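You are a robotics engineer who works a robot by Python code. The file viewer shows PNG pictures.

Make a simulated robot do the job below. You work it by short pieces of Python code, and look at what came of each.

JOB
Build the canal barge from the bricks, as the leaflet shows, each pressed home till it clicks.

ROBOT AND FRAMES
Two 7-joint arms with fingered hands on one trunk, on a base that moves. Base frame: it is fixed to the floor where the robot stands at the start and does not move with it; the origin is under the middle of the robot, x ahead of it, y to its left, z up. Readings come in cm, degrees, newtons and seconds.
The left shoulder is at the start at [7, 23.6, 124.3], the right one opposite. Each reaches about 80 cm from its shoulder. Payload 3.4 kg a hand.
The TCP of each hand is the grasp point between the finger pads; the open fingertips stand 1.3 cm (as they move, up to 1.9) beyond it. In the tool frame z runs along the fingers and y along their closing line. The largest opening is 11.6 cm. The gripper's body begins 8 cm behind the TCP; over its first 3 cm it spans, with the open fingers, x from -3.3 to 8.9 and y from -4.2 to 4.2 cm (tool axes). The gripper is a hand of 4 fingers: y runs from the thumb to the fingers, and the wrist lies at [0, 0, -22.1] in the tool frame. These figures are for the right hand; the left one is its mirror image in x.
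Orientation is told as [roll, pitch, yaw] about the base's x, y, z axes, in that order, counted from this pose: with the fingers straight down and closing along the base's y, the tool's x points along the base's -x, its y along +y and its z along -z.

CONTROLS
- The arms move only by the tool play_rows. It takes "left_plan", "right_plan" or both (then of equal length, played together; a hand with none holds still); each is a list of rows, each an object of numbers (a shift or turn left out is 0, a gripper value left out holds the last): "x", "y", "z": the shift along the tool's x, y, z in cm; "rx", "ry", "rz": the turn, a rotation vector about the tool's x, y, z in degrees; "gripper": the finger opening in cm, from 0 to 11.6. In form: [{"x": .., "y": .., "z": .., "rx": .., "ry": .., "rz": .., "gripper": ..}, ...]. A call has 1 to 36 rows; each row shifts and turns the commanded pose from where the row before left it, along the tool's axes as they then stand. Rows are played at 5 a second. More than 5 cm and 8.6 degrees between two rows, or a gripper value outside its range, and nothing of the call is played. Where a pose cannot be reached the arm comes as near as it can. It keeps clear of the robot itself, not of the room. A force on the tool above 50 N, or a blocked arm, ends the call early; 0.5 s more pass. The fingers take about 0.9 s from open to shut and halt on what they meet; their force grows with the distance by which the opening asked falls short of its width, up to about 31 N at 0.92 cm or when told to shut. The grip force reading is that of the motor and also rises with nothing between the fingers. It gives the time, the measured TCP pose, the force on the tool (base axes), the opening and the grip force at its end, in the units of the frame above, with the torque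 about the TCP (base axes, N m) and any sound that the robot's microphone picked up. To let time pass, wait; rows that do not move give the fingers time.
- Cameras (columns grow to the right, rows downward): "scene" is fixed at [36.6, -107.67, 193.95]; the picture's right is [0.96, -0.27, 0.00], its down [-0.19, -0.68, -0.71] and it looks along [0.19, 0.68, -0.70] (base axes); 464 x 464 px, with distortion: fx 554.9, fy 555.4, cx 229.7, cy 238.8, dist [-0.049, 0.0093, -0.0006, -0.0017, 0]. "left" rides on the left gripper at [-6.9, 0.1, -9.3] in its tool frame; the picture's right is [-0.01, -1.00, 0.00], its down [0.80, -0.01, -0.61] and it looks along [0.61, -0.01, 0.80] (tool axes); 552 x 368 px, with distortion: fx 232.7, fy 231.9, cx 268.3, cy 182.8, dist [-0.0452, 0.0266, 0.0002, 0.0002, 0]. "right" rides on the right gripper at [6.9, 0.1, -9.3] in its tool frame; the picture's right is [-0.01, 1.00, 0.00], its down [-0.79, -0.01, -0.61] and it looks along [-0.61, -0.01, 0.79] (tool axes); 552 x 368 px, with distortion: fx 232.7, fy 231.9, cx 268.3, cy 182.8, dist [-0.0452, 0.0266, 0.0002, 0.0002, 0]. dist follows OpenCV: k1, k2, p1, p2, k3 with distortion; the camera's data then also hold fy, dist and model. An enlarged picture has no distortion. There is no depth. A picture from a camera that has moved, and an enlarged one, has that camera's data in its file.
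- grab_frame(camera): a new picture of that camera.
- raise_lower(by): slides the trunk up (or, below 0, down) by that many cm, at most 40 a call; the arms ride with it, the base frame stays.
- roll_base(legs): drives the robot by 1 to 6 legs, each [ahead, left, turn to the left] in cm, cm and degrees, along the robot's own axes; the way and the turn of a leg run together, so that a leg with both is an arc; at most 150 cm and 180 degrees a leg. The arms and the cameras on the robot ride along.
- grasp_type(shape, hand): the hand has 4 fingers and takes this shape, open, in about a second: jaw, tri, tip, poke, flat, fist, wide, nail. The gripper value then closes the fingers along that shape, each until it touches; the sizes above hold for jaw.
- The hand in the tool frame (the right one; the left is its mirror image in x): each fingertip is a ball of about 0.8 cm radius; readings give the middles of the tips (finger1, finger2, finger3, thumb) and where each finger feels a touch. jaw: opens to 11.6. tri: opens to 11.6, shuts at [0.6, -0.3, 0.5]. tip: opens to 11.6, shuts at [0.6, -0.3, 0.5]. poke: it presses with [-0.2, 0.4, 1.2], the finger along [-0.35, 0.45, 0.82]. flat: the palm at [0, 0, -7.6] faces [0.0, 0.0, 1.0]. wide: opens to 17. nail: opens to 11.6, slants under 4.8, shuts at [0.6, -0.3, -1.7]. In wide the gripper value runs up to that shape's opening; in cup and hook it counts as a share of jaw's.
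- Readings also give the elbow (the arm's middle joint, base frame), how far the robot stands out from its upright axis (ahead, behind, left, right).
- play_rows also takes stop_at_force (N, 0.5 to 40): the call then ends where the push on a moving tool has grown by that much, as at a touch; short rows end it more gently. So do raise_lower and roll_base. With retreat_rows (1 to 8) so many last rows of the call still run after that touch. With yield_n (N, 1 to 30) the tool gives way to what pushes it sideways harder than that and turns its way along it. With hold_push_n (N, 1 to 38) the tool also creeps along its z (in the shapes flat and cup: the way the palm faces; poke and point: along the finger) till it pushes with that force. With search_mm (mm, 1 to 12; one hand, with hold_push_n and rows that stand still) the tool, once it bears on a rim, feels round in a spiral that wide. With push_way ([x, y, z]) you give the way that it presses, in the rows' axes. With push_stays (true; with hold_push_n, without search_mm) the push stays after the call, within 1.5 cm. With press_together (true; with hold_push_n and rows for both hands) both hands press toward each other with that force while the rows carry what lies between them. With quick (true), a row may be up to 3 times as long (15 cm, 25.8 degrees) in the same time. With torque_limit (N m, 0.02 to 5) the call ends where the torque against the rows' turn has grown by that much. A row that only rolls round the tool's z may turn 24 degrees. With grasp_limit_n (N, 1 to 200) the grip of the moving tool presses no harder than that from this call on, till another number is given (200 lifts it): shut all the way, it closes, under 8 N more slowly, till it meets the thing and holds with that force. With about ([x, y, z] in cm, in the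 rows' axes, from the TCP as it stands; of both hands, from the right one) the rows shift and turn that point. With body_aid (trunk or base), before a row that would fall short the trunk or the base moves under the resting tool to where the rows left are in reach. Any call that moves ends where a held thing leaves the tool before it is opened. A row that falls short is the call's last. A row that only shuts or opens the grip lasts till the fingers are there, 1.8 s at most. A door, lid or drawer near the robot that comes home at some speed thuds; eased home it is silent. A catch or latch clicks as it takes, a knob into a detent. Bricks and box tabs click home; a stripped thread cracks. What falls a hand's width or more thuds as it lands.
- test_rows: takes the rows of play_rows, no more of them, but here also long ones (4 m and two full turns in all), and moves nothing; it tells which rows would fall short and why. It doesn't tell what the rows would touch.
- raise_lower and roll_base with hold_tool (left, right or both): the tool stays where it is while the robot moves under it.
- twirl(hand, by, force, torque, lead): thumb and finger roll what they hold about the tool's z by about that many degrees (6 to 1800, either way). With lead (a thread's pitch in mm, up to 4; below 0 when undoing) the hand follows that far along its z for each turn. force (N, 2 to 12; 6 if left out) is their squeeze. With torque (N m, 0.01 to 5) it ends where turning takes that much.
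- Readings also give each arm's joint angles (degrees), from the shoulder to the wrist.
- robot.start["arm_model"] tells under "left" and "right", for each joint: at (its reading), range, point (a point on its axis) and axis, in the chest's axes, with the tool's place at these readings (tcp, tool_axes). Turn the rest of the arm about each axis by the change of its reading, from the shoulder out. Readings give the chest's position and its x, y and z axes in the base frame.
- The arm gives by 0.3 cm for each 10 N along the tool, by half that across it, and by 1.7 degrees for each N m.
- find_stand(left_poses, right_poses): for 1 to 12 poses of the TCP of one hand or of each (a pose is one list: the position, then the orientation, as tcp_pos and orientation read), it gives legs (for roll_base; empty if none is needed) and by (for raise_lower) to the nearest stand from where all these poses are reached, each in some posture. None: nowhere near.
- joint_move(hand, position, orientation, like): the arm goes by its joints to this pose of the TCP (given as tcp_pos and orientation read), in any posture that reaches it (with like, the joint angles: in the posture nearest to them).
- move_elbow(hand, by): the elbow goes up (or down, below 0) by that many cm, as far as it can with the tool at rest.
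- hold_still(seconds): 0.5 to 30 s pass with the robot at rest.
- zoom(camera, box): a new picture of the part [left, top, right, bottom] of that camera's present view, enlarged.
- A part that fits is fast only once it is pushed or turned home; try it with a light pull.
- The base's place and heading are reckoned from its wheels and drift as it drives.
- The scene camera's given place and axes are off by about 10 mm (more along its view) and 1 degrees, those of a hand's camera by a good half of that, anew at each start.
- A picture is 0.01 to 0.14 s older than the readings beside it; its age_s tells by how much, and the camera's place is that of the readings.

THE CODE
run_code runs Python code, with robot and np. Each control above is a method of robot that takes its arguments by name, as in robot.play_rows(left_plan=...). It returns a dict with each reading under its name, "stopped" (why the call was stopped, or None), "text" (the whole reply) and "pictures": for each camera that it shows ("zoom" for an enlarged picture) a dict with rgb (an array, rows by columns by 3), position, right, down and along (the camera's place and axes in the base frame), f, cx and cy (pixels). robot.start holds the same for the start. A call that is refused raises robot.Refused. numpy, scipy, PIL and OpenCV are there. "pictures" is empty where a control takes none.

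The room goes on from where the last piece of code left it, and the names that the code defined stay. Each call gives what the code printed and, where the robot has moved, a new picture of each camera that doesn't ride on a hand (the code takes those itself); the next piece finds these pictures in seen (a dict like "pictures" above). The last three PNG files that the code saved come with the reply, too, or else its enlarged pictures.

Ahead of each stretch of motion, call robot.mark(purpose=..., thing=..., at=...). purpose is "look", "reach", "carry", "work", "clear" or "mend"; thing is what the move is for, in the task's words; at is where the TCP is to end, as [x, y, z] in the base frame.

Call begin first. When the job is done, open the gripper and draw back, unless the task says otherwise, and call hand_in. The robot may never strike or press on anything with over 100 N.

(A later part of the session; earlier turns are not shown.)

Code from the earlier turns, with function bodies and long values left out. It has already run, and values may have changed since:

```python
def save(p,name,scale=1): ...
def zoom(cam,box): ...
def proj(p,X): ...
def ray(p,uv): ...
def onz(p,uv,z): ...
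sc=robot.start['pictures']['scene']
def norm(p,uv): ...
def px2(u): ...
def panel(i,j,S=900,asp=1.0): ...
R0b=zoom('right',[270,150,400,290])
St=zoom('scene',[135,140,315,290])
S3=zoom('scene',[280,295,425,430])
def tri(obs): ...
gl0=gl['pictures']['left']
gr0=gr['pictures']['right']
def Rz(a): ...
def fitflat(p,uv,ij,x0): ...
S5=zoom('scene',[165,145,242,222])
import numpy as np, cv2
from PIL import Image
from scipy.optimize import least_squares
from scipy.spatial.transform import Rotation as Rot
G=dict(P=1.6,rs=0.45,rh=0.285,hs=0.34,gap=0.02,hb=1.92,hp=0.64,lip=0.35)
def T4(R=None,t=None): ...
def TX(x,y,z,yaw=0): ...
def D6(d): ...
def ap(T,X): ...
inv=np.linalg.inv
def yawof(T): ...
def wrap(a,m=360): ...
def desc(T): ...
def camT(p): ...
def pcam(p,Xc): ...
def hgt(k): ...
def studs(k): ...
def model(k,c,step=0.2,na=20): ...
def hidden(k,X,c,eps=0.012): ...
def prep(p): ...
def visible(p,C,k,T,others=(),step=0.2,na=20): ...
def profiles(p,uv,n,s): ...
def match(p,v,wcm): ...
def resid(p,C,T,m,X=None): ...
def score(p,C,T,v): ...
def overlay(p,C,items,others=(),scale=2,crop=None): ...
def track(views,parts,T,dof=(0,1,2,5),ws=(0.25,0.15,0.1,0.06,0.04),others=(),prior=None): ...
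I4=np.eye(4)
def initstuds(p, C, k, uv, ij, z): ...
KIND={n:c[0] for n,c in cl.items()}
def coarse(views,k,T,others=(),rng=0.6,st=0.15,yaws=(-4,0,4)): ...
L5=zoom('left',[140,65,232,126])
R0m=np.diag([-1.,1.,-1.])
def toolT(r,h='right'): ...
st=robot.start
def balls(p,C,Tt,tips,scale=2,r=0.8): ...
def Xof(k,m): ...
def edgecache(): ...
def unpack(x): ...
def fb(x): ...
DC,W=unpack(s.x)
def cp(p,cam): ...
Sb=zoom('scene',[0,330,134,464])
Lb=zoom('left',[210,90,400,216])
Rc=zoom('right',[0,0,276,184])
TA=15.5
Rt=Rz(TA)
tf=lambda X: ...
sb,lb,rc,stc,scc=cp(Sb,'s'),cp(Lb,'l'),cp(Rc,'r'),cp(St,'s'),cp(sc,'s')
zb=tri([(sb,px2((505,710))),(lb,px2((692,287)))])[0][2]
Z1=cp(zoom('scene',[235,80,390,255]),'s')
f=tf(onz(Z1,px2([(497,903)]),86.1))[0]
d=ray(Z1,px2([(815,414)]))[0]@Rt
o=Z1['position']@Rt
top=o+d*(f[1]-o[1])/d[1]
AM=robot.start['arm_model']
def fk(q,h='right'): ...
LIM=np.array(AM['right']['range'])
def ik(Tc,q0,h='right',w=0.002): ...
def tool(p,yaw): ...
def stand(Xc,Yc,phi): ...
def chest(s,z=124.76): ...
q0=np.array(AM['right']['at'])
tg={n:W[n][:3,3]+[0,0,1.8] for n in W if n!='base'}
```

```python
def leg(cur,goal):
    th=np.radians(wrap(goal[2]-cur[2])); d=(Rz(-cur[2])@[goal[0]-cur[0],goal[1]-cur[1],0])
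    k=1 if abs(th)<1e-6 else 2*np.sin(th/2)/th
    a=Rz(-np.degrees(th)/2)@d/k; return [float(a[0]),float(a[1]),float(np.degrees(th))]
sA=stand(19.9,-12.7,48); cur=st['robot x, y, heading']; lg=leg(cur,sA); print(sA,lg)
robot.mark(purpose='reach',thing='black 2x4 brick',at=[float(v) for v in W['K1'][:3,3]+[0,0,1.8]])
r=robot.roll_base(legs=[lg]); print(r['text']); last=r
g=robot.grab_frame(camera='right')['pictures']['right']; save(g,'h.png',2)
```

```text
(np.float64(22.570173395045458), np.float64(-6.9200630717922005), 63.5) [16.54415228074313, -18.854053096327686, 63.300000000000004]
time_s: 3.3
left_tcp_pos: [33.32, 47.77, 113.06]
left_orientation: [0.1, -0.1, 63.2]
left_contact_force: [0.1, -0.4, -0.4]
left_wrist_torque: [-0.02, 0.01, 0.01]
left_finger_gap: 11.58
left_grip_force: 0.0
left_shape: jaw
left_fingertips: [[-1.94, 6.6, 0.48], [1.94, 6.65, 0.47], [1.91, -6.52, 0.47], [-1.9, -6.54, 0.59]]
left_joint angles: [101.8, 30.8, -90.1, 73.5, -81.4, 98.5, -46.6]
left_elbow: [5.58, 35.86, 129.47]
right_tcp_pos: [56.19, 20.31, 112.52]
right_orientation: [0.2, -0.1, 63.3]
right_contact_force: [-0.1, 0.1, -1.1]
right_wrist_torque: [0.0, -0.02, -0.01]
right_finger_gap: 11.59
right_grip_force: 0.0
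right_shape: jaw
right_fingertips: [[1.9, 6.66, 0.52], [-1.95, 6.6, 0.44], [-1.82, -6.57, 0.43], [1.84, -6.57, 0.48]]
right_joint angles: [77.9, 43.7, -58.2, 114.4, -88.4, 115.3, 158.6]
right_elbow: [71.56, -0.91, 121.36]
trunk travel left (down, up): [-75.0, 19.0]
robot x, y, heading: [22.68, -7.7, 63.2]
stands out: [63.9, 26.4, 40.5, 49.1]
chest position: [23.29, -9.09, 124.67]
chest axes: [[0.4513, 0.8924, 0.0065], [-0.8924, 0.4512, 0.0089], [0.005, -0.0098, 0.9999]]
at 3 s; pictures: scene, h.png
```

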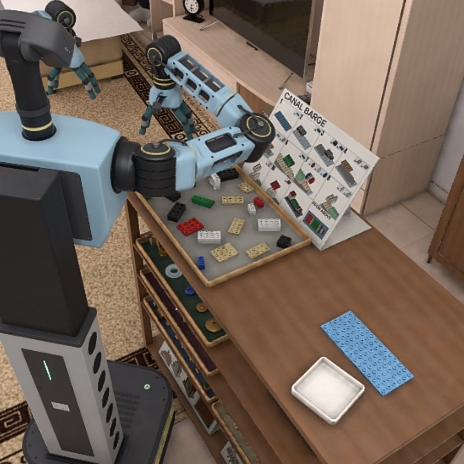

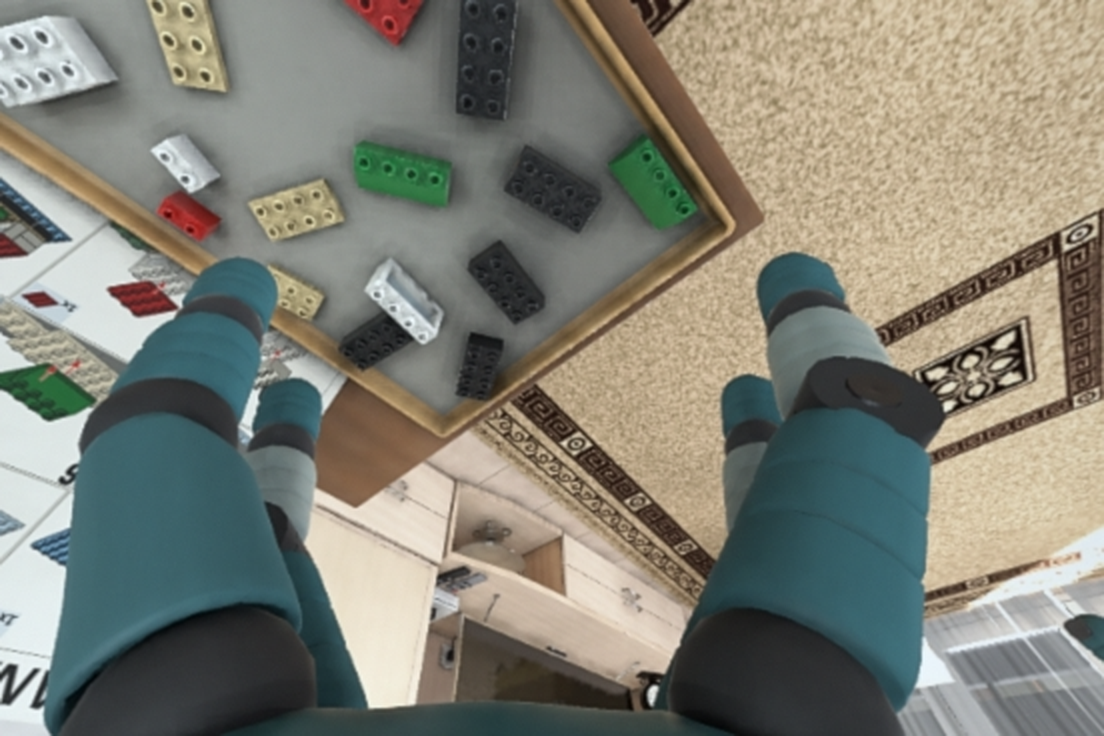

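```python
src=r'''
def corners(k,T,m=0.3):
    a=k[1]*G['P']/2+m; b=k[2]*G['P']/2+m
    return ap(T,[[x,y,z] for x in(-a,a) for y in(-b,b) for z in(0,hgt(k)+0.4)])
def camw(p): return camT(p)@DC['r']
def snap(g,X,minw=92,cam='right'):
    C=camT(g)@DC[cam[0]]; Xc=ap(inv(C),X); Xc=Xc[Xc[:,2]>1]
    if len(Xc)==0: return None
    uv=pcam(g,Xc); H,Wd=g['rgb'].shape[:2]
    lo=np.maximum(uv.min(0),0); hi=np.minimum(uv.max(0),[Wd,H])
    if (hi-lo).min()<8: return None
    asp=Wd/H; w=max(hi[0]-lo[0],(hi[1]-lo[1])*asp,minw); h=w/asp; m=(lo+hi)/2
    x=np.clip(m[0]-w/2,0,max(0,Wd-w)); y=np.clip(m[1]-h/2,0,max(0,H-h))
    return zoom(cam,[round(x),round(y),min(Wd,round(x+w)),min(H,round(y+h))])
def grab(): return robot.grab_frame(camera='right')['pictures']['right']
def topview(p,C,z,X0,X1,Y0,Y1,s=30):
    # table frame: X' up, Y' to the left
    xs=X1-np.arange(int((X1-X0)*s))/s; ys=Y1-np.arange(int((Y1-Y0)*s))/s
    XX,YY=np.meshgrid(xs,ys,indexing='ij'); Pw=np.c_[XX.ravel(),YY.ravel(),np.full(XX.size,z)]@Rt.T
    uv=pcam(p,ap(inv(C),Pw)).astype(np.float32).reshape(*XX.shape,2)
    return cv2.remap(np.asarray(p['rgb']),uv[...,0],uv[...,1],cv2.INTER_CUBIC)
'''
open('lib2.py','w').write(src); exec(src)
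G.update(rs=0.456,rh=0.287,hs=0.41,gap=0.025,hb=1.885,hp=0.60)
g1=g; V1={}
C1=camw(g1)
for n in('K1','K2','K3','K4','K5','G1','G2','WN','Ta','Tb','wh','re','Wb','T23'):
    V1[n]=snap(g1,corners(KIND[n],W[n],1.2))
W1={}
for n,p in V1.items():
    oth=[(KIND[m],W[m]) for m in W if m!=n and np.linalg.norm(W[m][:3,3]-W[n][:3,3])<9]
    T=coarse([(p,C1)],KIND[n],W[n],oth,rng=0.9,st=0.12,yaws=(0,))
    W1[n],info,M=track([(p,C1)],[(KIND[n],I4)],T,others=oth,ws=(0.15,0.1,0.06,0.04)); print(n,(W1[n][:3,3]-W[n][:3,3]).round(2),round(yawof(W1[n])-yawof(W[n]),2),info)
A=zoom('right',[160,110,310,225]); Bz=zoom('right',[260,40,410,150])
Image.fromarray(overlay(A,C1,[(KIND[n],W1[n]) for n in W1])).save('o1.png')
Image.fromarray(overlay(Bz,C1,[(KIND[n],W1[n]) for n in W1])).save('o2.png')
```

```text
K1 [-0.28 -0.01  0.06] -0.08 {'n': 575, 'inl': 0.94, 'med': 0.28, 'sd': array([0.032, 0.003, 0.039, 0.066])}
K2 [-0.26  0.    0.04] 0.17 {'n': 525, 'inl': 0.98, 'med': 0.21, 'sd': array([0.03 , 0.014, 0.039, 0.069])}
K3 [-0.26 -0.01 -0.03] -0.0 {'n': 575, 'inl': 0.91, 'med': 0.21, 'sd': array([0.012, 0.011, 0.03 , 0.063])}
K4 [-0.35 -0.05 -0.35] 0.07 {'n': 575, 'inl': 0.34, 'med': 0.96, 'sd': array([0.009, 0.013, 0.048, 0.111])}
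K5 [-0.27 -0.04 -0.08] 0.01 {'n': 518, 'inl': 0.8, 'med': 0.44, 'sd': array([0.003, 0.003, 0.031, 0.057])}
G1 [-0.25 -0.   -0.04] 0.08 {'n': 397, 'inl': 0.78, 'med': 0.33, 'sd': array([0.007, 0.011, 0.034, 0.068])}
G2 [-0.27 -0.08  0.09] -0.02 {'n': 360, 'inl': 0.8, 'med': 0.35, 'sd': array([0.018, 0.003, 0.044, 0.081])}
WN [-0.29 -0.07  0.09] -0.07 {'n': 373, 'inl': 0.86, 'med': 0.25, 'sd': array([0.009, 0.02 , 0.031, 0.096])}
Ta [-0.3  -0.    0.11] 0.07 {'n': 552, 'inl': 0.95, 'med': 0.2, 'sd': array([0.016, 0.006, 0.027, 0.049])}
Tb [-0.3   0.01  0.08] -0.07 {'n': 385, 'inl': 0.94, 'med': 0.22, 'sd': array([0.004, 0.019, 0.03 , 0.061])}
wh [-0.37  0.03  0.16] -0.04 {'n': 197, 'inl': 0.9, 'med': 0.23, 'sd': array([0.005, 0.044, 0.056, 0.189])}
re [-0.17  0.03 -0.07] 0.2 {'n': 194, 'inl': 0.96, 'med': 0.25, 'sd': array([0.017, 0.052, 0.063, 0.209])}
Wb [-0.31  0.03  0.07] 0.06 {'n': 474, 'inl': 0.91, 'med': 0.28, 'sd': array([0.024, 0.003, 0.027, 0.044])}
T23 [-0.35 -0.    0.16] -0.11 {'n': 428, 'inl': 0.71, 'med': 0.22, 'sd': array([0.008, 0.051, 0.063, 0.123])}
at 3 s; pictures: o1.png, o2.png
```

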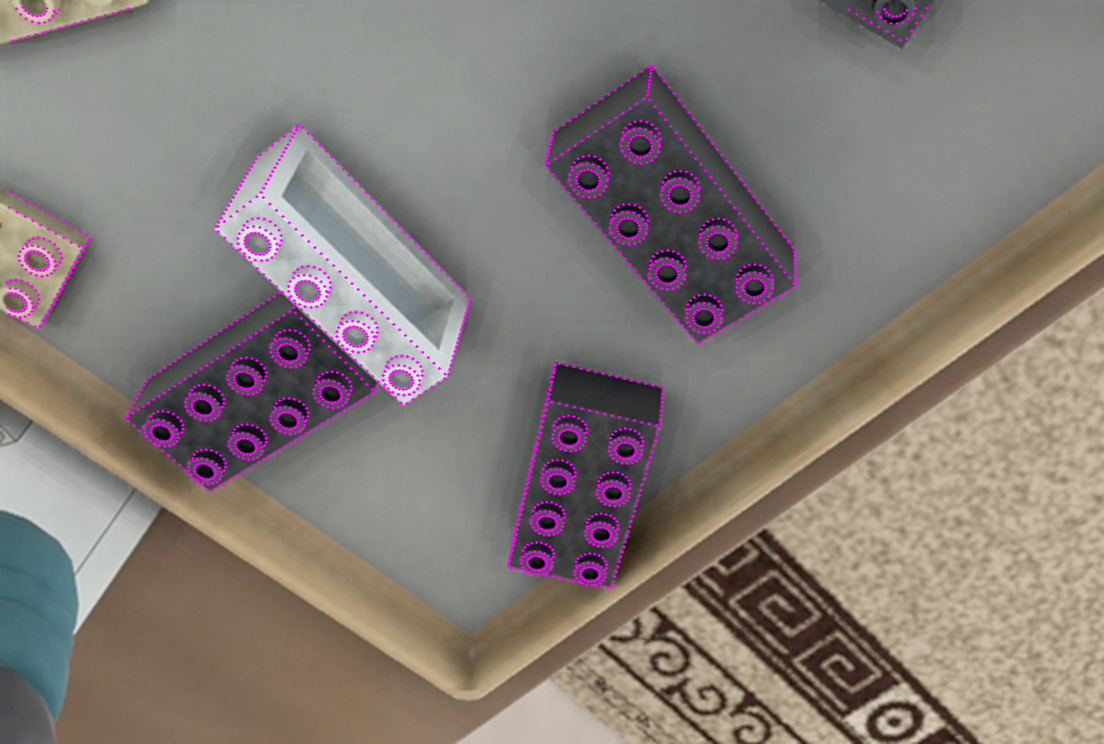

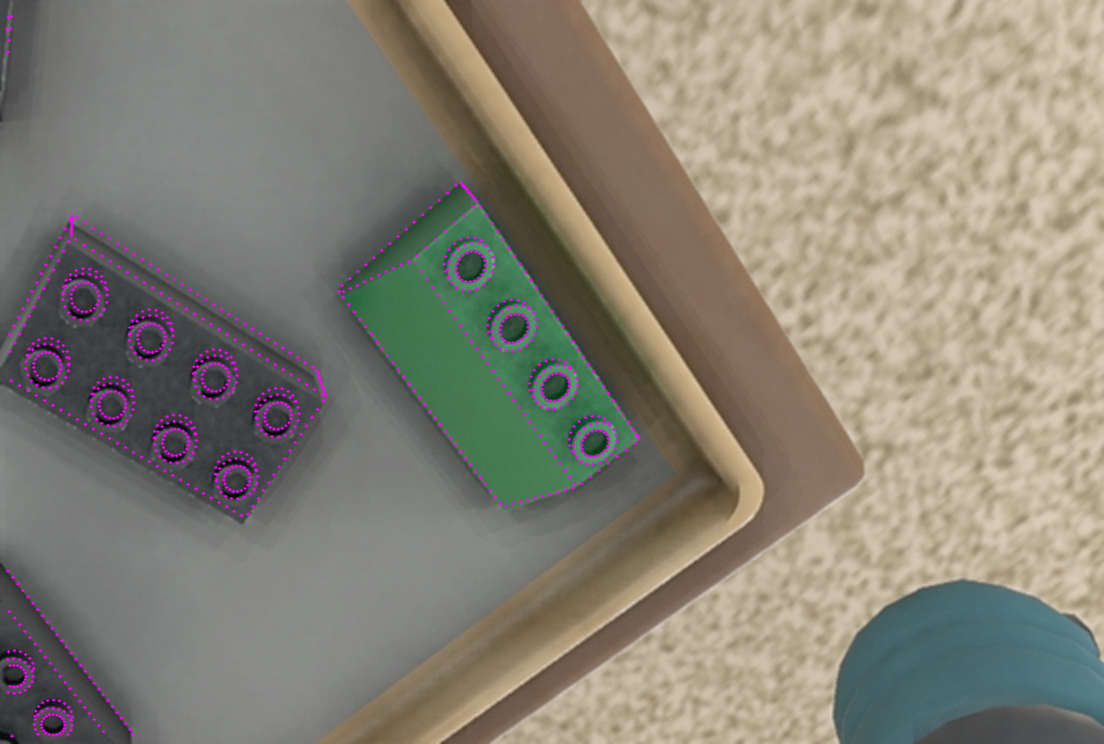

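```python
sh=np.median([W1[n][:3,3]-W[n][:3,3] for n in W1],axis=0); print(sh)
W0={n:T.copy() for n,T in W.items()}
for n in W: W[n][:3,3]+=[sh[0],sh[1],0.05]
def C_of(p,cam): return camT(p)@DC[cam]
Csh=T4(None,[sh[0],sh[1],0.05])
A=zoom('right',[205,170,297,231]); Bz=zoom('right',[310,75,402,136]); S9=zoom('scene',[185,140,262,217])
save(A,'z1.png',2); save(Bz,'z2.png',2)
L6=L5; save(L6,'z3.png',2)
```

```text
[-0.28589378 -0.00295354  0.06688051]
at 3 s; pictures: z1.png, z2.png, z3.png
```

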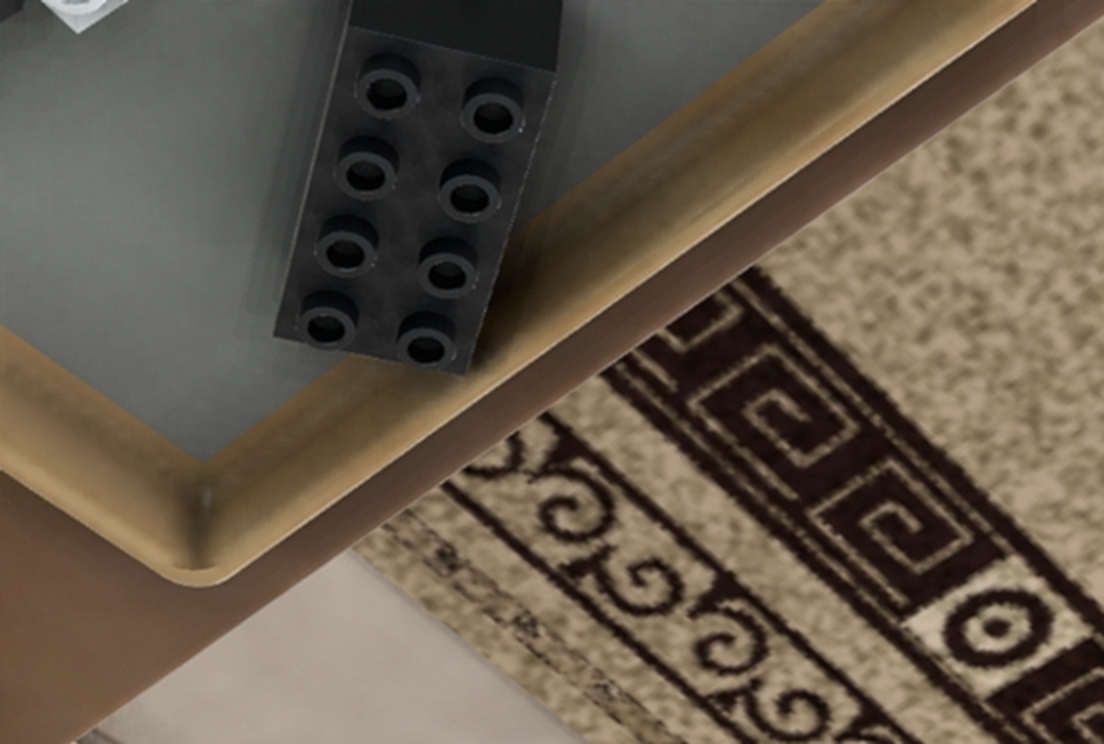

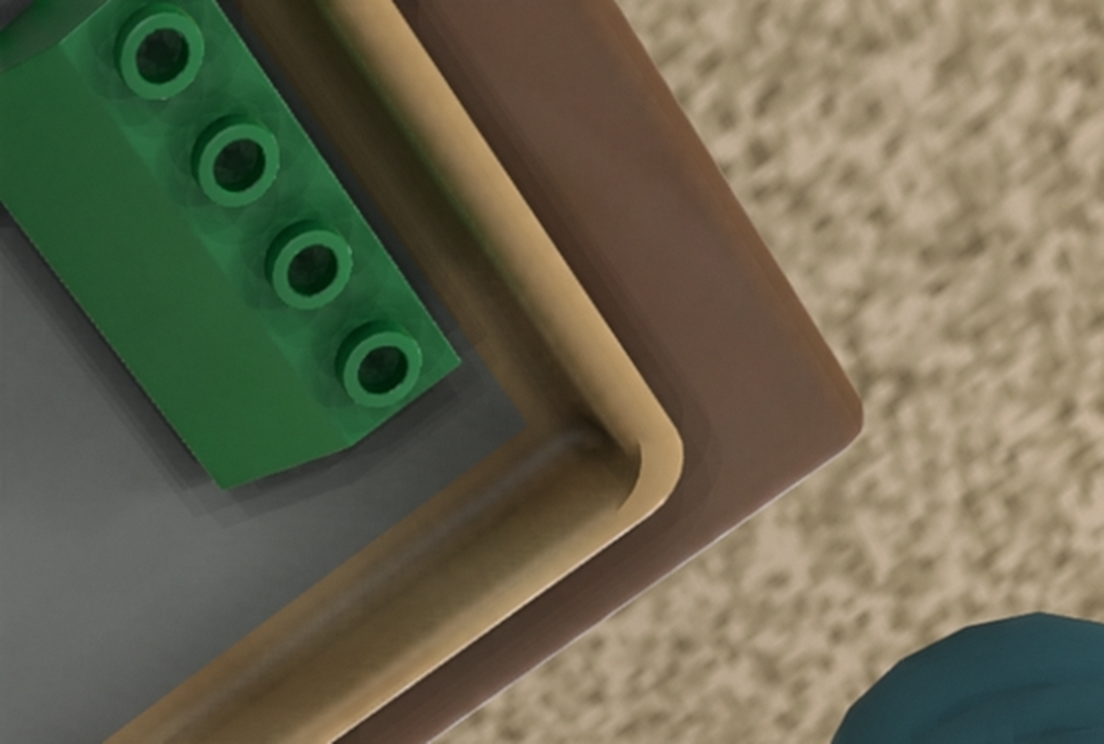

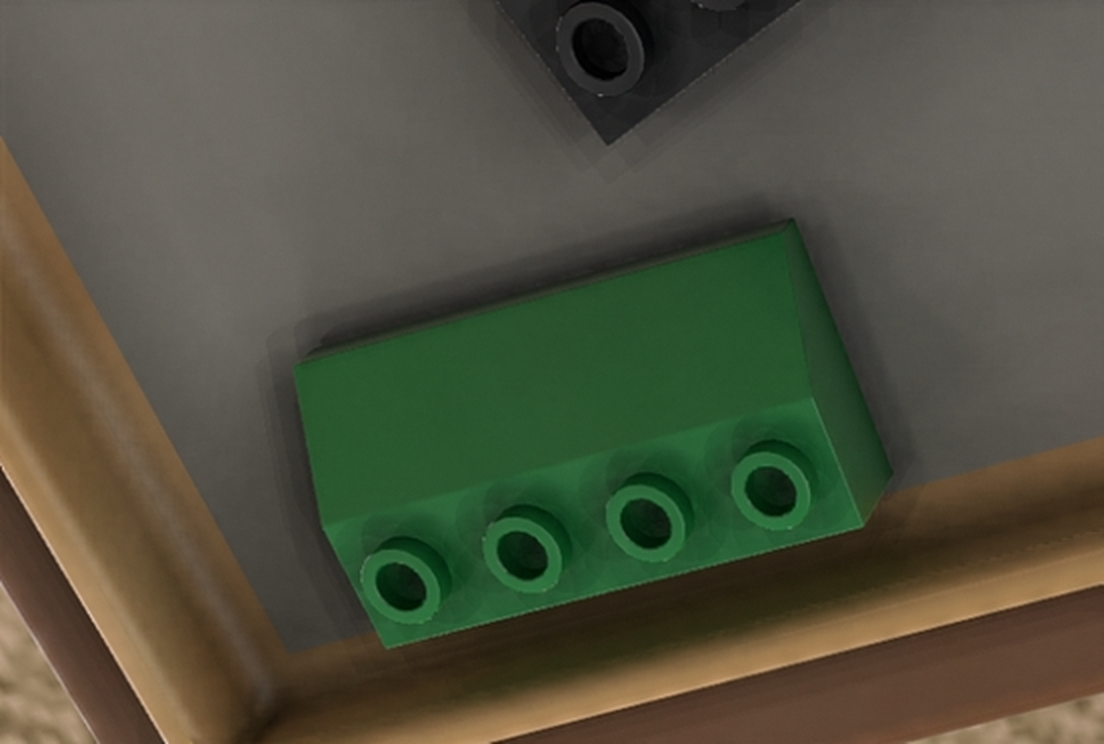

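```python
def cps(p,cam,shift=True):
    C=camT(p)@DC[cam]
    if shift: C=Csh@C
    return dict(p,position=C[:3,3],right=C[:3,0],down=C[:3,1],along=C[:3,2])
a_,b_=cps(A,'r',False),cps(Bz,'r',False); zf=86.68
tf2=lambda X:(np.atleast_2d(X)@Rt).round(2)
print('felt',tf2(onz(a_,px2([(205,462),(826,0),(0,325)]),zf)),tf2(onz(b_,px2([(526,427),(105,743),(400,240)]),zf)),tf2(onz(cps(R0b,'r'),px2([(297,152),(428,610),(780,40)]),zf)))
for z in(88.0,88.4):
    print('outer',z,tf2(onz(a_,px2([(235,572),(1030,5),(0,470)]),z)),tf2(onz(b_,px2([(655,510),(335,743),(400,10),(675,425)]),z)),tf2(onz(cps(gl0,'l'),px2([(330,263),(1040,77)]),z)),tf2(onz(cps(R0b,'r'),px2([(258,165),(410,640)]),z)))
print('corner top',tf2(tri([(b_,px2((662,470))),(cps(gl0,'l'),px2((317,260)))])[0]),tf2(tri([(a_,px2((198,577))),(cps(S5,'s'),px2((681,76)))])[0]))
for n in('K1','G2','bl','K6','T23','K2'): print(n,tf2(ap(W[n],[[x*KIND[n][1]*.8,y*KIND[n][2]*.8,0] for x in(-1,1) for y in(-1,1)]))[:,:2].tolist())
r=robot.grasp_type(shape='tip',hand='right'); last=r; print({k:v for k,v in r.items() if k.startswith('right')})
save(grab(),'h.png',2)
```

```text
felt [[84.94 18.47 86.68]
 [70.36 18.53 86.68]
 [85.   14.03 86.68]] [[53.63 18.57 86.68]
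 [60.32 18.58 86.68]
 [53.57 15.36 86.68]] [[ 54.03 -28.79  86.68]
 [ 84.33 -29.04  86.68]
 [ 53.97 -12.02  86.68]]
outer 88.0 [[85.48 19.87 88.  ]
 [67.61 19.95 88.  ]
 [86.49 15.53 88.  ]] [[53.   19.97 88.  ]
 [57.81 20.   88.  ]
 [52.24 12.52 88.  ]
 [52.27 19.12 88.  ]] [[ 52.1   18.71  88.  ]
 [ 52.04 -29.37  88.  ]] [[ 53.21 -30.09  88.  ]
 [ 84.58 -30.2   88.  ]]
outer 88.4 [[85.11 19.63 88.4 ]
 [67.45 19.71 88.4 ]
 [86.11 15.34 88.4 ]] [[53.02 19.73 88.4 ]
 [57.77 19.76 88.4 ]
 [52.27 12.37 88.4 ]
 [52.3  18.89 88.4 ]] [[ 52.22  18.48  88.4 ]
 [ 52.17 -29.02  88.4 ]] [[ 52.91 -30.03  88.4 ]
 [ 83.91 -30.14  88.4 ]]
corner top [[52.7  19.34 88.35]] [[85.88 19.42 88.06]]
K1 [[74.93, 13.05], [73.27, 15.79], [80.4, 16.37], [78.74, 19.11]]
G2 [[56.93, 9.96], [53.73, 10.0], [57.02, 16.36], [53.82, 16.4]]
bl [[54.79, -24.06], [53.31, -23.44], [56.02, -21.1], [54.54, -20.49]]
K6 [[78.01, -29.08], [76.37, -26.34], [80.76, -27.43], [79.11, -24.69]]
T23 [[80.99, 1.93], [84.14, 2.47], [81.81, -2.8], [84.96, -2.26]]
K2 [[77.62, 6.56], [78.15, 9.71], [83.93, 5.49], [84.46, 8.65]]
{'right_tcp_pos': [56.31, 20.29, 112.27], 'right_orientation': [0.2, 0.0, 63.3], 'right_contact_force': [-0.9, 0.4, 0.2], 'right_wrist_torque': [0.0, -0.01, -0.03], 'right_finger_gap': 11.59, 'right_grip_force': 0.1, 'right_shape': 'tip', 'right_fingertips': [[1.9, 6.66, 0.52], [-1.95, 6.6, 0.44], [-1.82, -6.57, 0.43], [1.84, -6.57, 0.48]], 'right_joint angles': [77.9, 43.7, -58.2, 114.3, -88.4, 115.3, 158.6], 'right_elbow': [71.56, -0.91, 121.36]}
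at 4 s; pictures: scene, h.png
```

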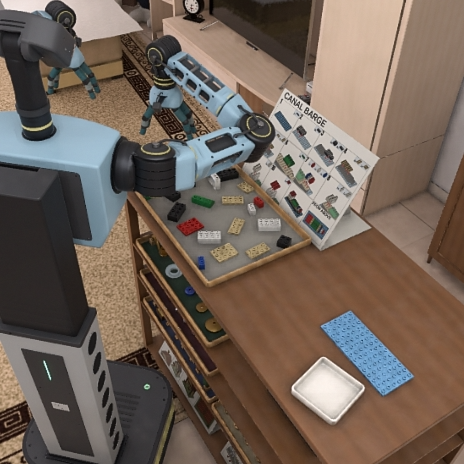

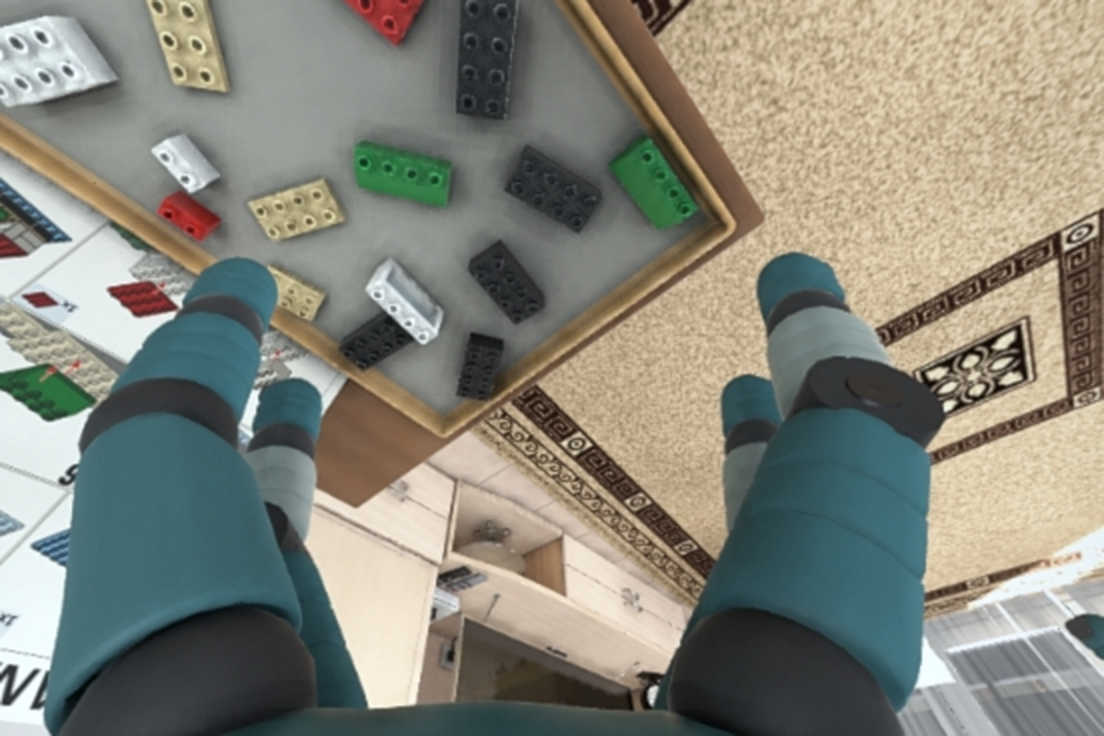

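```python
src=r'''
LOG=[]
def cur(): return toolT(last)
def toolc(p,c): 
    "tool straight down at p, its x (the camera's side) pointing c degrees in the table's frame"
    return tool(p,c+TA+180)
def cof(T): return wrap(yawof(T)-TA)
def rows_of(T0,Ts,grips=None):
    out=[];T=T0
    for i,Tn in enumerate(Ts):
        D=inv(T)@Tn; rv=np.degrees(Rot.from_matrix(D[:3,:3]).as_rotvec())
        r_={k:round(float(v),4) for k,v in zip(('x','y','z','rx','ry','rz'),np.r_[D[:3,3],rv])}
        if grips is not None and grips[i] is not None: r_['gripper']=round(float(grips[i]),2)
        out.append(r_); T=Tn
    return out
def path(T0,T1,zc=None,turn=None,vmax=4.5,wmax=8.2,rise=0.0,fall=0.0,acc=2.5,r=5.0,via=()):
    """up from T0 (straight for rise cm), across at the height zc, down to T1 (straight for fall cm)"""
    p0,p1=T0[:3,3],T1[:3,3]
    if turn is None: turn=wrap(yawof(T1)-yawof(T0))
    pts=[p0]; lim=[]
    if zc is not None:
        if zc>p0[2]+0.3: pts.append(np.r_[p0[:2],zc]); lim.append((max(zc-p0[2]-rise,0.05),None))
        for v in via: pts.append(np.r_[v[:2],zc if len(v)<3 else v[2]]); lim.append((None,None))
        if zc>p1[2]+0.3: pts.append(np.r_[p1[:2],zc]); lim.append((None,max(zc-p1[2]-fall,0.05)))
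    else:
        for v in via: pts.append(np.asarray(v,float)); lim.append((None,None))
    pts.append(p1); Q=[p0]
    for i in range(1,len(pts)-1):
        a,b,c=pts[i-1:i+2]; la=np.linalg.norm(b-a); lc=np.linalg.norm(c-b)
        ra=min(lim[i-1][0],la) if lim[i-1][0] is not None else min(la/2,3*r); rc=min(lim[i-1][1],lc) if lim[i-1][1] is not None else min(lc/2,3*r)
        s=b+(a-b)/max(la,1e-9)*ra; e=b+(c-b)/max(lc,1e-9)*rc
        Q+=list(np.linspace(Q[-1],s,20)[1:]); t=np.linspace(0,1,40)[1:,None]; Q+=list((1-t)**2*s+2*t*(1-t)*b+t*t*e)
    Q+=list(np.linspace(Q[-1],p1,40)[1:]); Q=np.array(Q)
    d=np.diff(Q,axis=0); hz=np.r_[0,np.cumsum(np.linalg.norm(d[:,:2],axis=1))]; al=np.r_[0,np.cumsum(np.linalg.norm(d,axis=1))]
    u=hz/hz[-1] if (zc is not None and hz[-1]>2) else (al/al[-1] if al[-1]>1e-6 else np.linspace(0,1,len(Q)))
    vz=np.where(np.abs(d[:,2])>0.7*np.linalg.norm(d,axis=1),0.6,1.0) if zc is not None else 1.0
    cost=np.r_[0,np.cumsum(np.maximum(np.linalg.norm(d,axis=1)/(vmax*vz),np.abs(turn)*np.diff(u)/wmax)+1e-9)]
    L=cost[-1]; n=max(2,int(np.ceil(L+acc if L>acc else 2*np.sqrt(L*acc)))); a=min(acc,n/2)
    tt=np.linspace(0,n,50*n+1); v=np.minimum(np.minimum(tt,n-tt)/a,1); v=np.sin(v*np.pi/2)**2; S=np.cumsum(v); S=S/S[-1]*L; S=S[50::50]
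    E=Rot.from_matrix((Rz(turn)@T0[:3,:3]).T@T1[:3,:3]).as_rotvec(); Ts=[]
    for s in S:
        ui=np.interp(s,cost,u); Ts.append(T4(Rz(turn*ui)@T0[:3,:3]@Rot.from_rotvec(E*ui).as_matrix(),[np.interp(s,cost,Q[:,j]) for j in range(3)]))
    return Ts
def brief(r,tag=''):
    T=toolT(r); known=('stopped','text','time_s','pictures','trunk travel left (down, up)','robot x, y, heading','stands out','chest position','chest axes')
    print(tag,'t',r['time_s'],'stopped',r['stopped'],'| tcp',r['right_tcp_pos'],r['right_orientation'],'F',r['right_contact_force'],'Tq',r['right_wrist_torque'],'gap',r['right_finger_gap'],'grip',r['right_grip_force'],'q',np.round(r['right_joint angles']).astype(int).tolist())
    std=('right_tcp_pos','right_orientation','right_contact_force','right_wrist_torque','right_finger_gap','right_grip_force','right_shape','right_fingertips','right_joint angles','right_elbow')
    ex={k:v for k,v in r.items() if k not in known and k not in std and not k.startswith('left_')}
    if ex: print('    ',ex)
def play(rows,tag='',**kw):
    global last
    r=robot.play_rows(right_plan=rows,**kw); last=r; LOG.append((tag,rows,kw,{k:v for k,v in r.items() if k!='pictures'})); brief(r,tag); return r
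def mark(purpose,thing,at): robot.mark(purpose=purpose,thing=thing,at=[round(float(v),1) for v in at])
'''
open('lib3.py','w').write(src); exec(src)
for n in W1:
    if n!='K4': W[n][:2,3]=W1[n][:2,3]
T0=cur(); c=wrap(yawof(W['K2'])-TA)
T1=toolc(W['K2'][:3,3]+[0,0,8.0],c); T1=T1@T4(None,[-0.6,0.3,0])
Ts=path(T0,T1,via=[(T0[:3,3]+T1[:3,3])/2+[0,0,4]])
rows=rows_of(T0,Ts,np.linspace(11.6,4.6,len(Ts)))
print(len(rows),robot.test_rows(right_plan=rows)['text'])
print(np.array([[*(T[:3,3]@Rt),cof(T)] for T in Ts]).round(1))
```

```text
18 every row is in reach
right fingertips at the last pose, as now bent (base frame): [[78.0, 22.4, 94.3], [74.3, 22.0, 94.3], [72.9, 35.1, 94.2], [76.7, 35.5, 94.2]]
[[  59.9    4.5  112.2 -131.2]
 [  60.9    4.7  111.7 -126.1]
 [  62.5    4.9  111.  -118.3]
 [  64.1    5.1  110.2 -110.4]
 [  65.7    5.4  109.4 -102.5]
 [  67.3    5.6  108.5  -94.5]
 [  68.7    5.8  107.5  -86.6]
 [  70.1    6.   106.4  -78.7]
 [  71.5    6.2  105.2  -70.8]
 [  72.7    6.3  103.9  -62.9]
 [  73.9    6.5  102.6  -55. ]
 [  75.1    6.7  101.3  -47.1]
 [  76.2    6.8   99.9  -39.2]
 [  77.3    7.    98.5  -31.3]
 [  78.5    7.1   97.1  -23.4]
 [  79.6    7.3   95.7  -15.6]
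 [  80.3    7.4   94.8  -10.5]
 [  80.4    7.4   94.7   -9.6]]
at 4 s; pictures: scene
```

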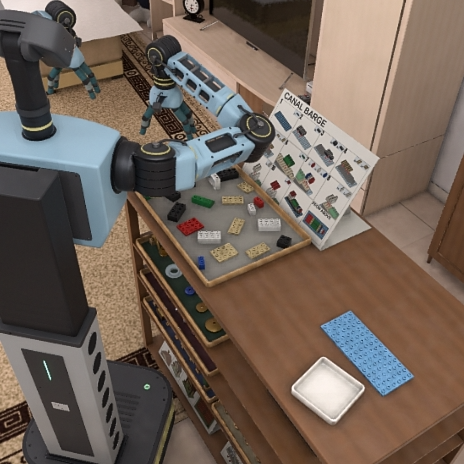

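```python
mark('reach','black 2x4 brick',W['K2'][:3,3]+[0,0,1.8])
r=play(rows,'hover K2'); print(r['right_fingertips'],r['right_elbow'],r['chest position'],T1[:3,3],yawof(T1)-180)
g2=grab(); save(g2,'h.png',2)
```

```text
hover K2 t 9.0 stopped None | tcp [75.38, 28.62, 94.79] [-0.1, 0.1, -174.2] F [0.7, 0.2, -0.1] Tq [-0.01, -0.02, 0.0] gap 4.65 grip 0.0 q [74, 42, -79, 68, -101, 86, -7]
     {"right joints allow a turn about the tool's z of": [180.0, -160.0]}
[[1.92, 3.11, 0.39], [-1.94, 3.11, 0.46], [-1.87, -3.04, 0.36], [1.82, -3.08, 0.44]] [70.91, -0.62, 119.42] [23.31, -8.95, 125.07] [75.51844856 28.63198164 94.68247622] -174.08662478477265
at 9 s; pictures: scene, h.png
```

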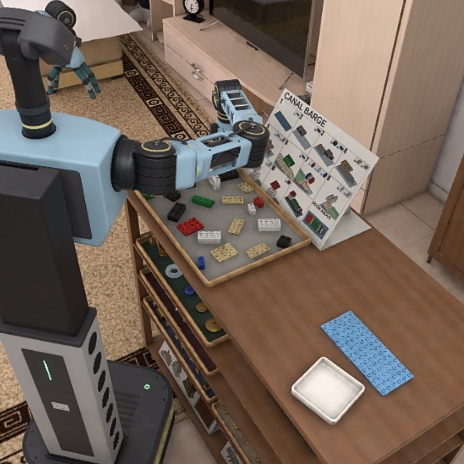

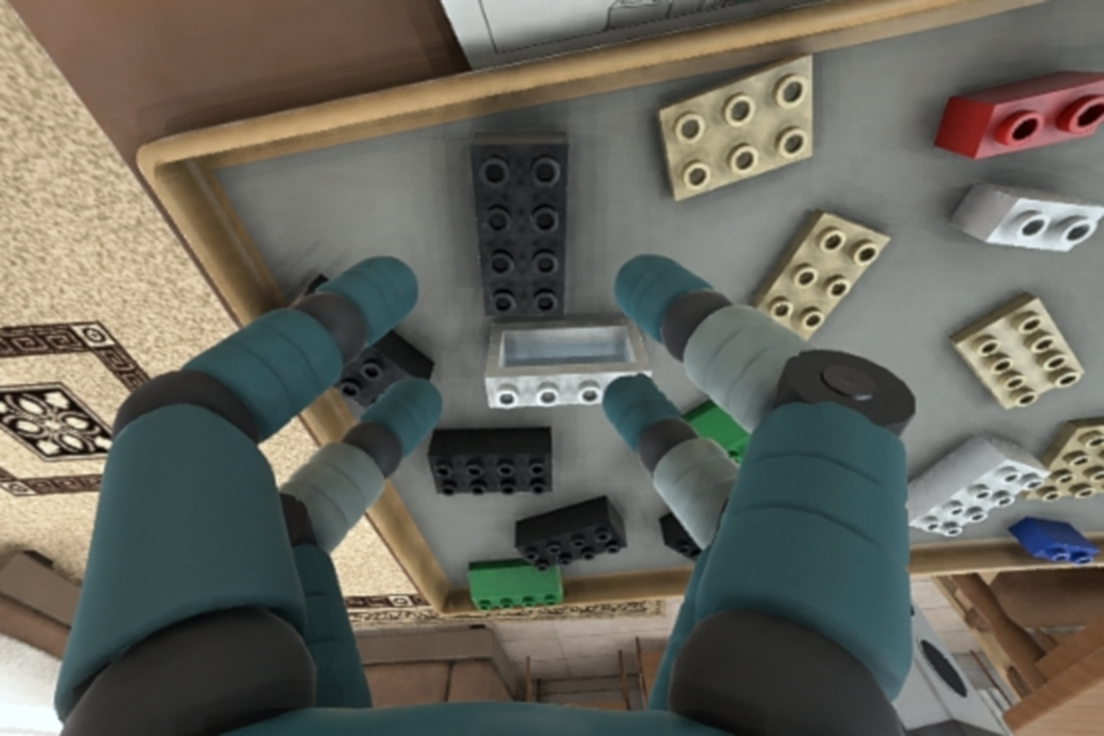

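```python
MOUNT=inv(toolT(r))@camT(g2); print(MOUNT.round(4))
def ctool(): return MOUNT@DC['r']
def onplane(p,uv,x):
    C=ctool(); q=dict(p,position=C[:3,3],right=C[:3,0],down=C[:3,1],along=C[:3,2]); d=ray(q,uv); return (C[:3,3]+d*((x-C[0,3])/d[:,0])[:,None]).round(2)
print('gap4.65 near L',onplane(g2,px2([(383,290),(335,325),(275,365),(195,425)]),1.85))
print('near R',onplane(g2,px2([(648,289),(692,325),(760,365),(843,415)]),1.9))
print('far L',onplane(g2,px2([(415,406),(372,447),(335,488),(300,520)]),-1.9))
print('open',onplane(gr0,px2([(233,295),(220,325),(165,425)]),1.85))
C2=camw(g2); V2={}
for n in('K2','WN','T23','Ta','K3','K4','G2','re','wh','Tb'):
    p=snap(g2,corners(KIND[n],W[n],0.8)); V2[n]=p
    oth=[(KIND[m],W[m]) for m in W if m!=n and np.linalg.norm(W[m][:3,3]-W[n][:3,3])<9]
    T=coarse([(p,C2)],KIND[n],W[n],oth,rng=0.5,st=0.07,yaws=(0,))
    T,info,M=track([(p,C2)],[(KIND[n],I4)],T,others=oth,ws=(0.12,0.08,0.06,0.04)); print(n,(T[:3,3]-W[n][:3,3]).round(2),round(yawof(T)-yawof(W[n]),2),info)
    if n=='K2': Tk=T; Image.fromarray(overlay(p,C2,[(KIND[n],T)])).save('o1.png')
save(V2['WN'],'o2.png',2)
save(zoom('scene',[185,95,262,172]),'o3.png',2)
```

```text
[[-8.2000e-03 -7.9530e-01 -6.0610e-01  7.0860e+00]
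 [ 1.0000e+00 -5.4000e-03 -6.4000e-03 -5.1900e-02]
 [ 1.8000e-03 -6.0610e-01  7.9540e-01 -9.2676e+00]
 [ 0.0000e+00  0.0000e+00  0.0000e+00  1.0000e+00]]
gap4.65 near L [[ 1.85 -3.22  0.4 ]
 [ 1.85 -3.84 -1.11]
 [ 1.85 -4.52 -2.48]
 [ 1.85 -5.13 -4.06]]
near R [[ 1.9   2.98  0.26]
 [ 1.9   3.59 -1.28]
 [ 1.9   4.49 -2.64]
 [ 1.9   5.34 -3.96]]
far L [[-1.9  -3.1   0.42]
 [-1.9  -3.9  -1.14]
 [-1.9  -4.43 -2.45]
 [-1.9  -4.93 -3.33]]
open [[ 1.85 -6.76  0.24]
 [ 1.85 -6.35 -1.07]
 [ 1.85 -5.62 -4.06]]
K2 [-0.17 -0.19 -0.22] 0.1 {'n': 535, 'inl': 0.87, 'med': 0.35, 'sd': array([0.005, 0.002, 0.013, 0.055])}
WN [-0.14 -0.16 -0.14] -0.05 {'n': 343, 'inl': 0.64, 'med': 0.34, 'sd': array([0.002, 0.009, 0.01 , 0.075])}
T23 [-0.1  -0.18 -0.22] -0.16 {'n': 426, 'inl': 0.92, 'med': 0.3, 'sd': array([0.005, 0.005, 0.014, 0.063])}
Ta [-0.16 -0.19 -0.23] -0.12 {'n': 546, 'inl': 0.71, 'med': 0.23, 'sd': array([0.005, 0.014, 0.018, 0.076])}
K3 [-0.2  -0.17 -0.21] 0.04 {'n': 554, 'inl': 0.95, 'med': 0.31, 'sd': array([0.002, 0.011, 0.009, 0.05 ])}
K4 [-0.19 -0.18 -0.23] 0.0 {'n': 558, 'inl': 0.94, 'med': 0.37, 'sd': array([0.007, 0.018, 0.012, 0.068])}
G2 [-0.16 -0.06 -0.2 ] 0.22 {'n': 333, 'inl': 0.83, 'med': 0.22, 'sd': array([0.008, 0.036, 0.017, 0.14 ])}
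re [-0.3  -0.26 -0.28] -0.06 {'n': 184, 'inl': 0.71, 'med': 0.63, 'sd': array([0.025, 0.01 , 0.027, 0.099])}
wh [-0.12 -0.23 -0.25] 0.06 {'n': 192, 'inl': 0.79, 'med': 0.41, 'sd': array([0.022, 0.004, 0.019, 0.069])}
Tb [-0.23 -0.26 -0.3 ] -0.19 {'n': 550, 'inl': 0.89, 'med': 0.26, 'sd': array([0.02 , 0.004, 0.013, 0.041])}
at 9 s; pictures: o1.png, o2.png, o3.png
```

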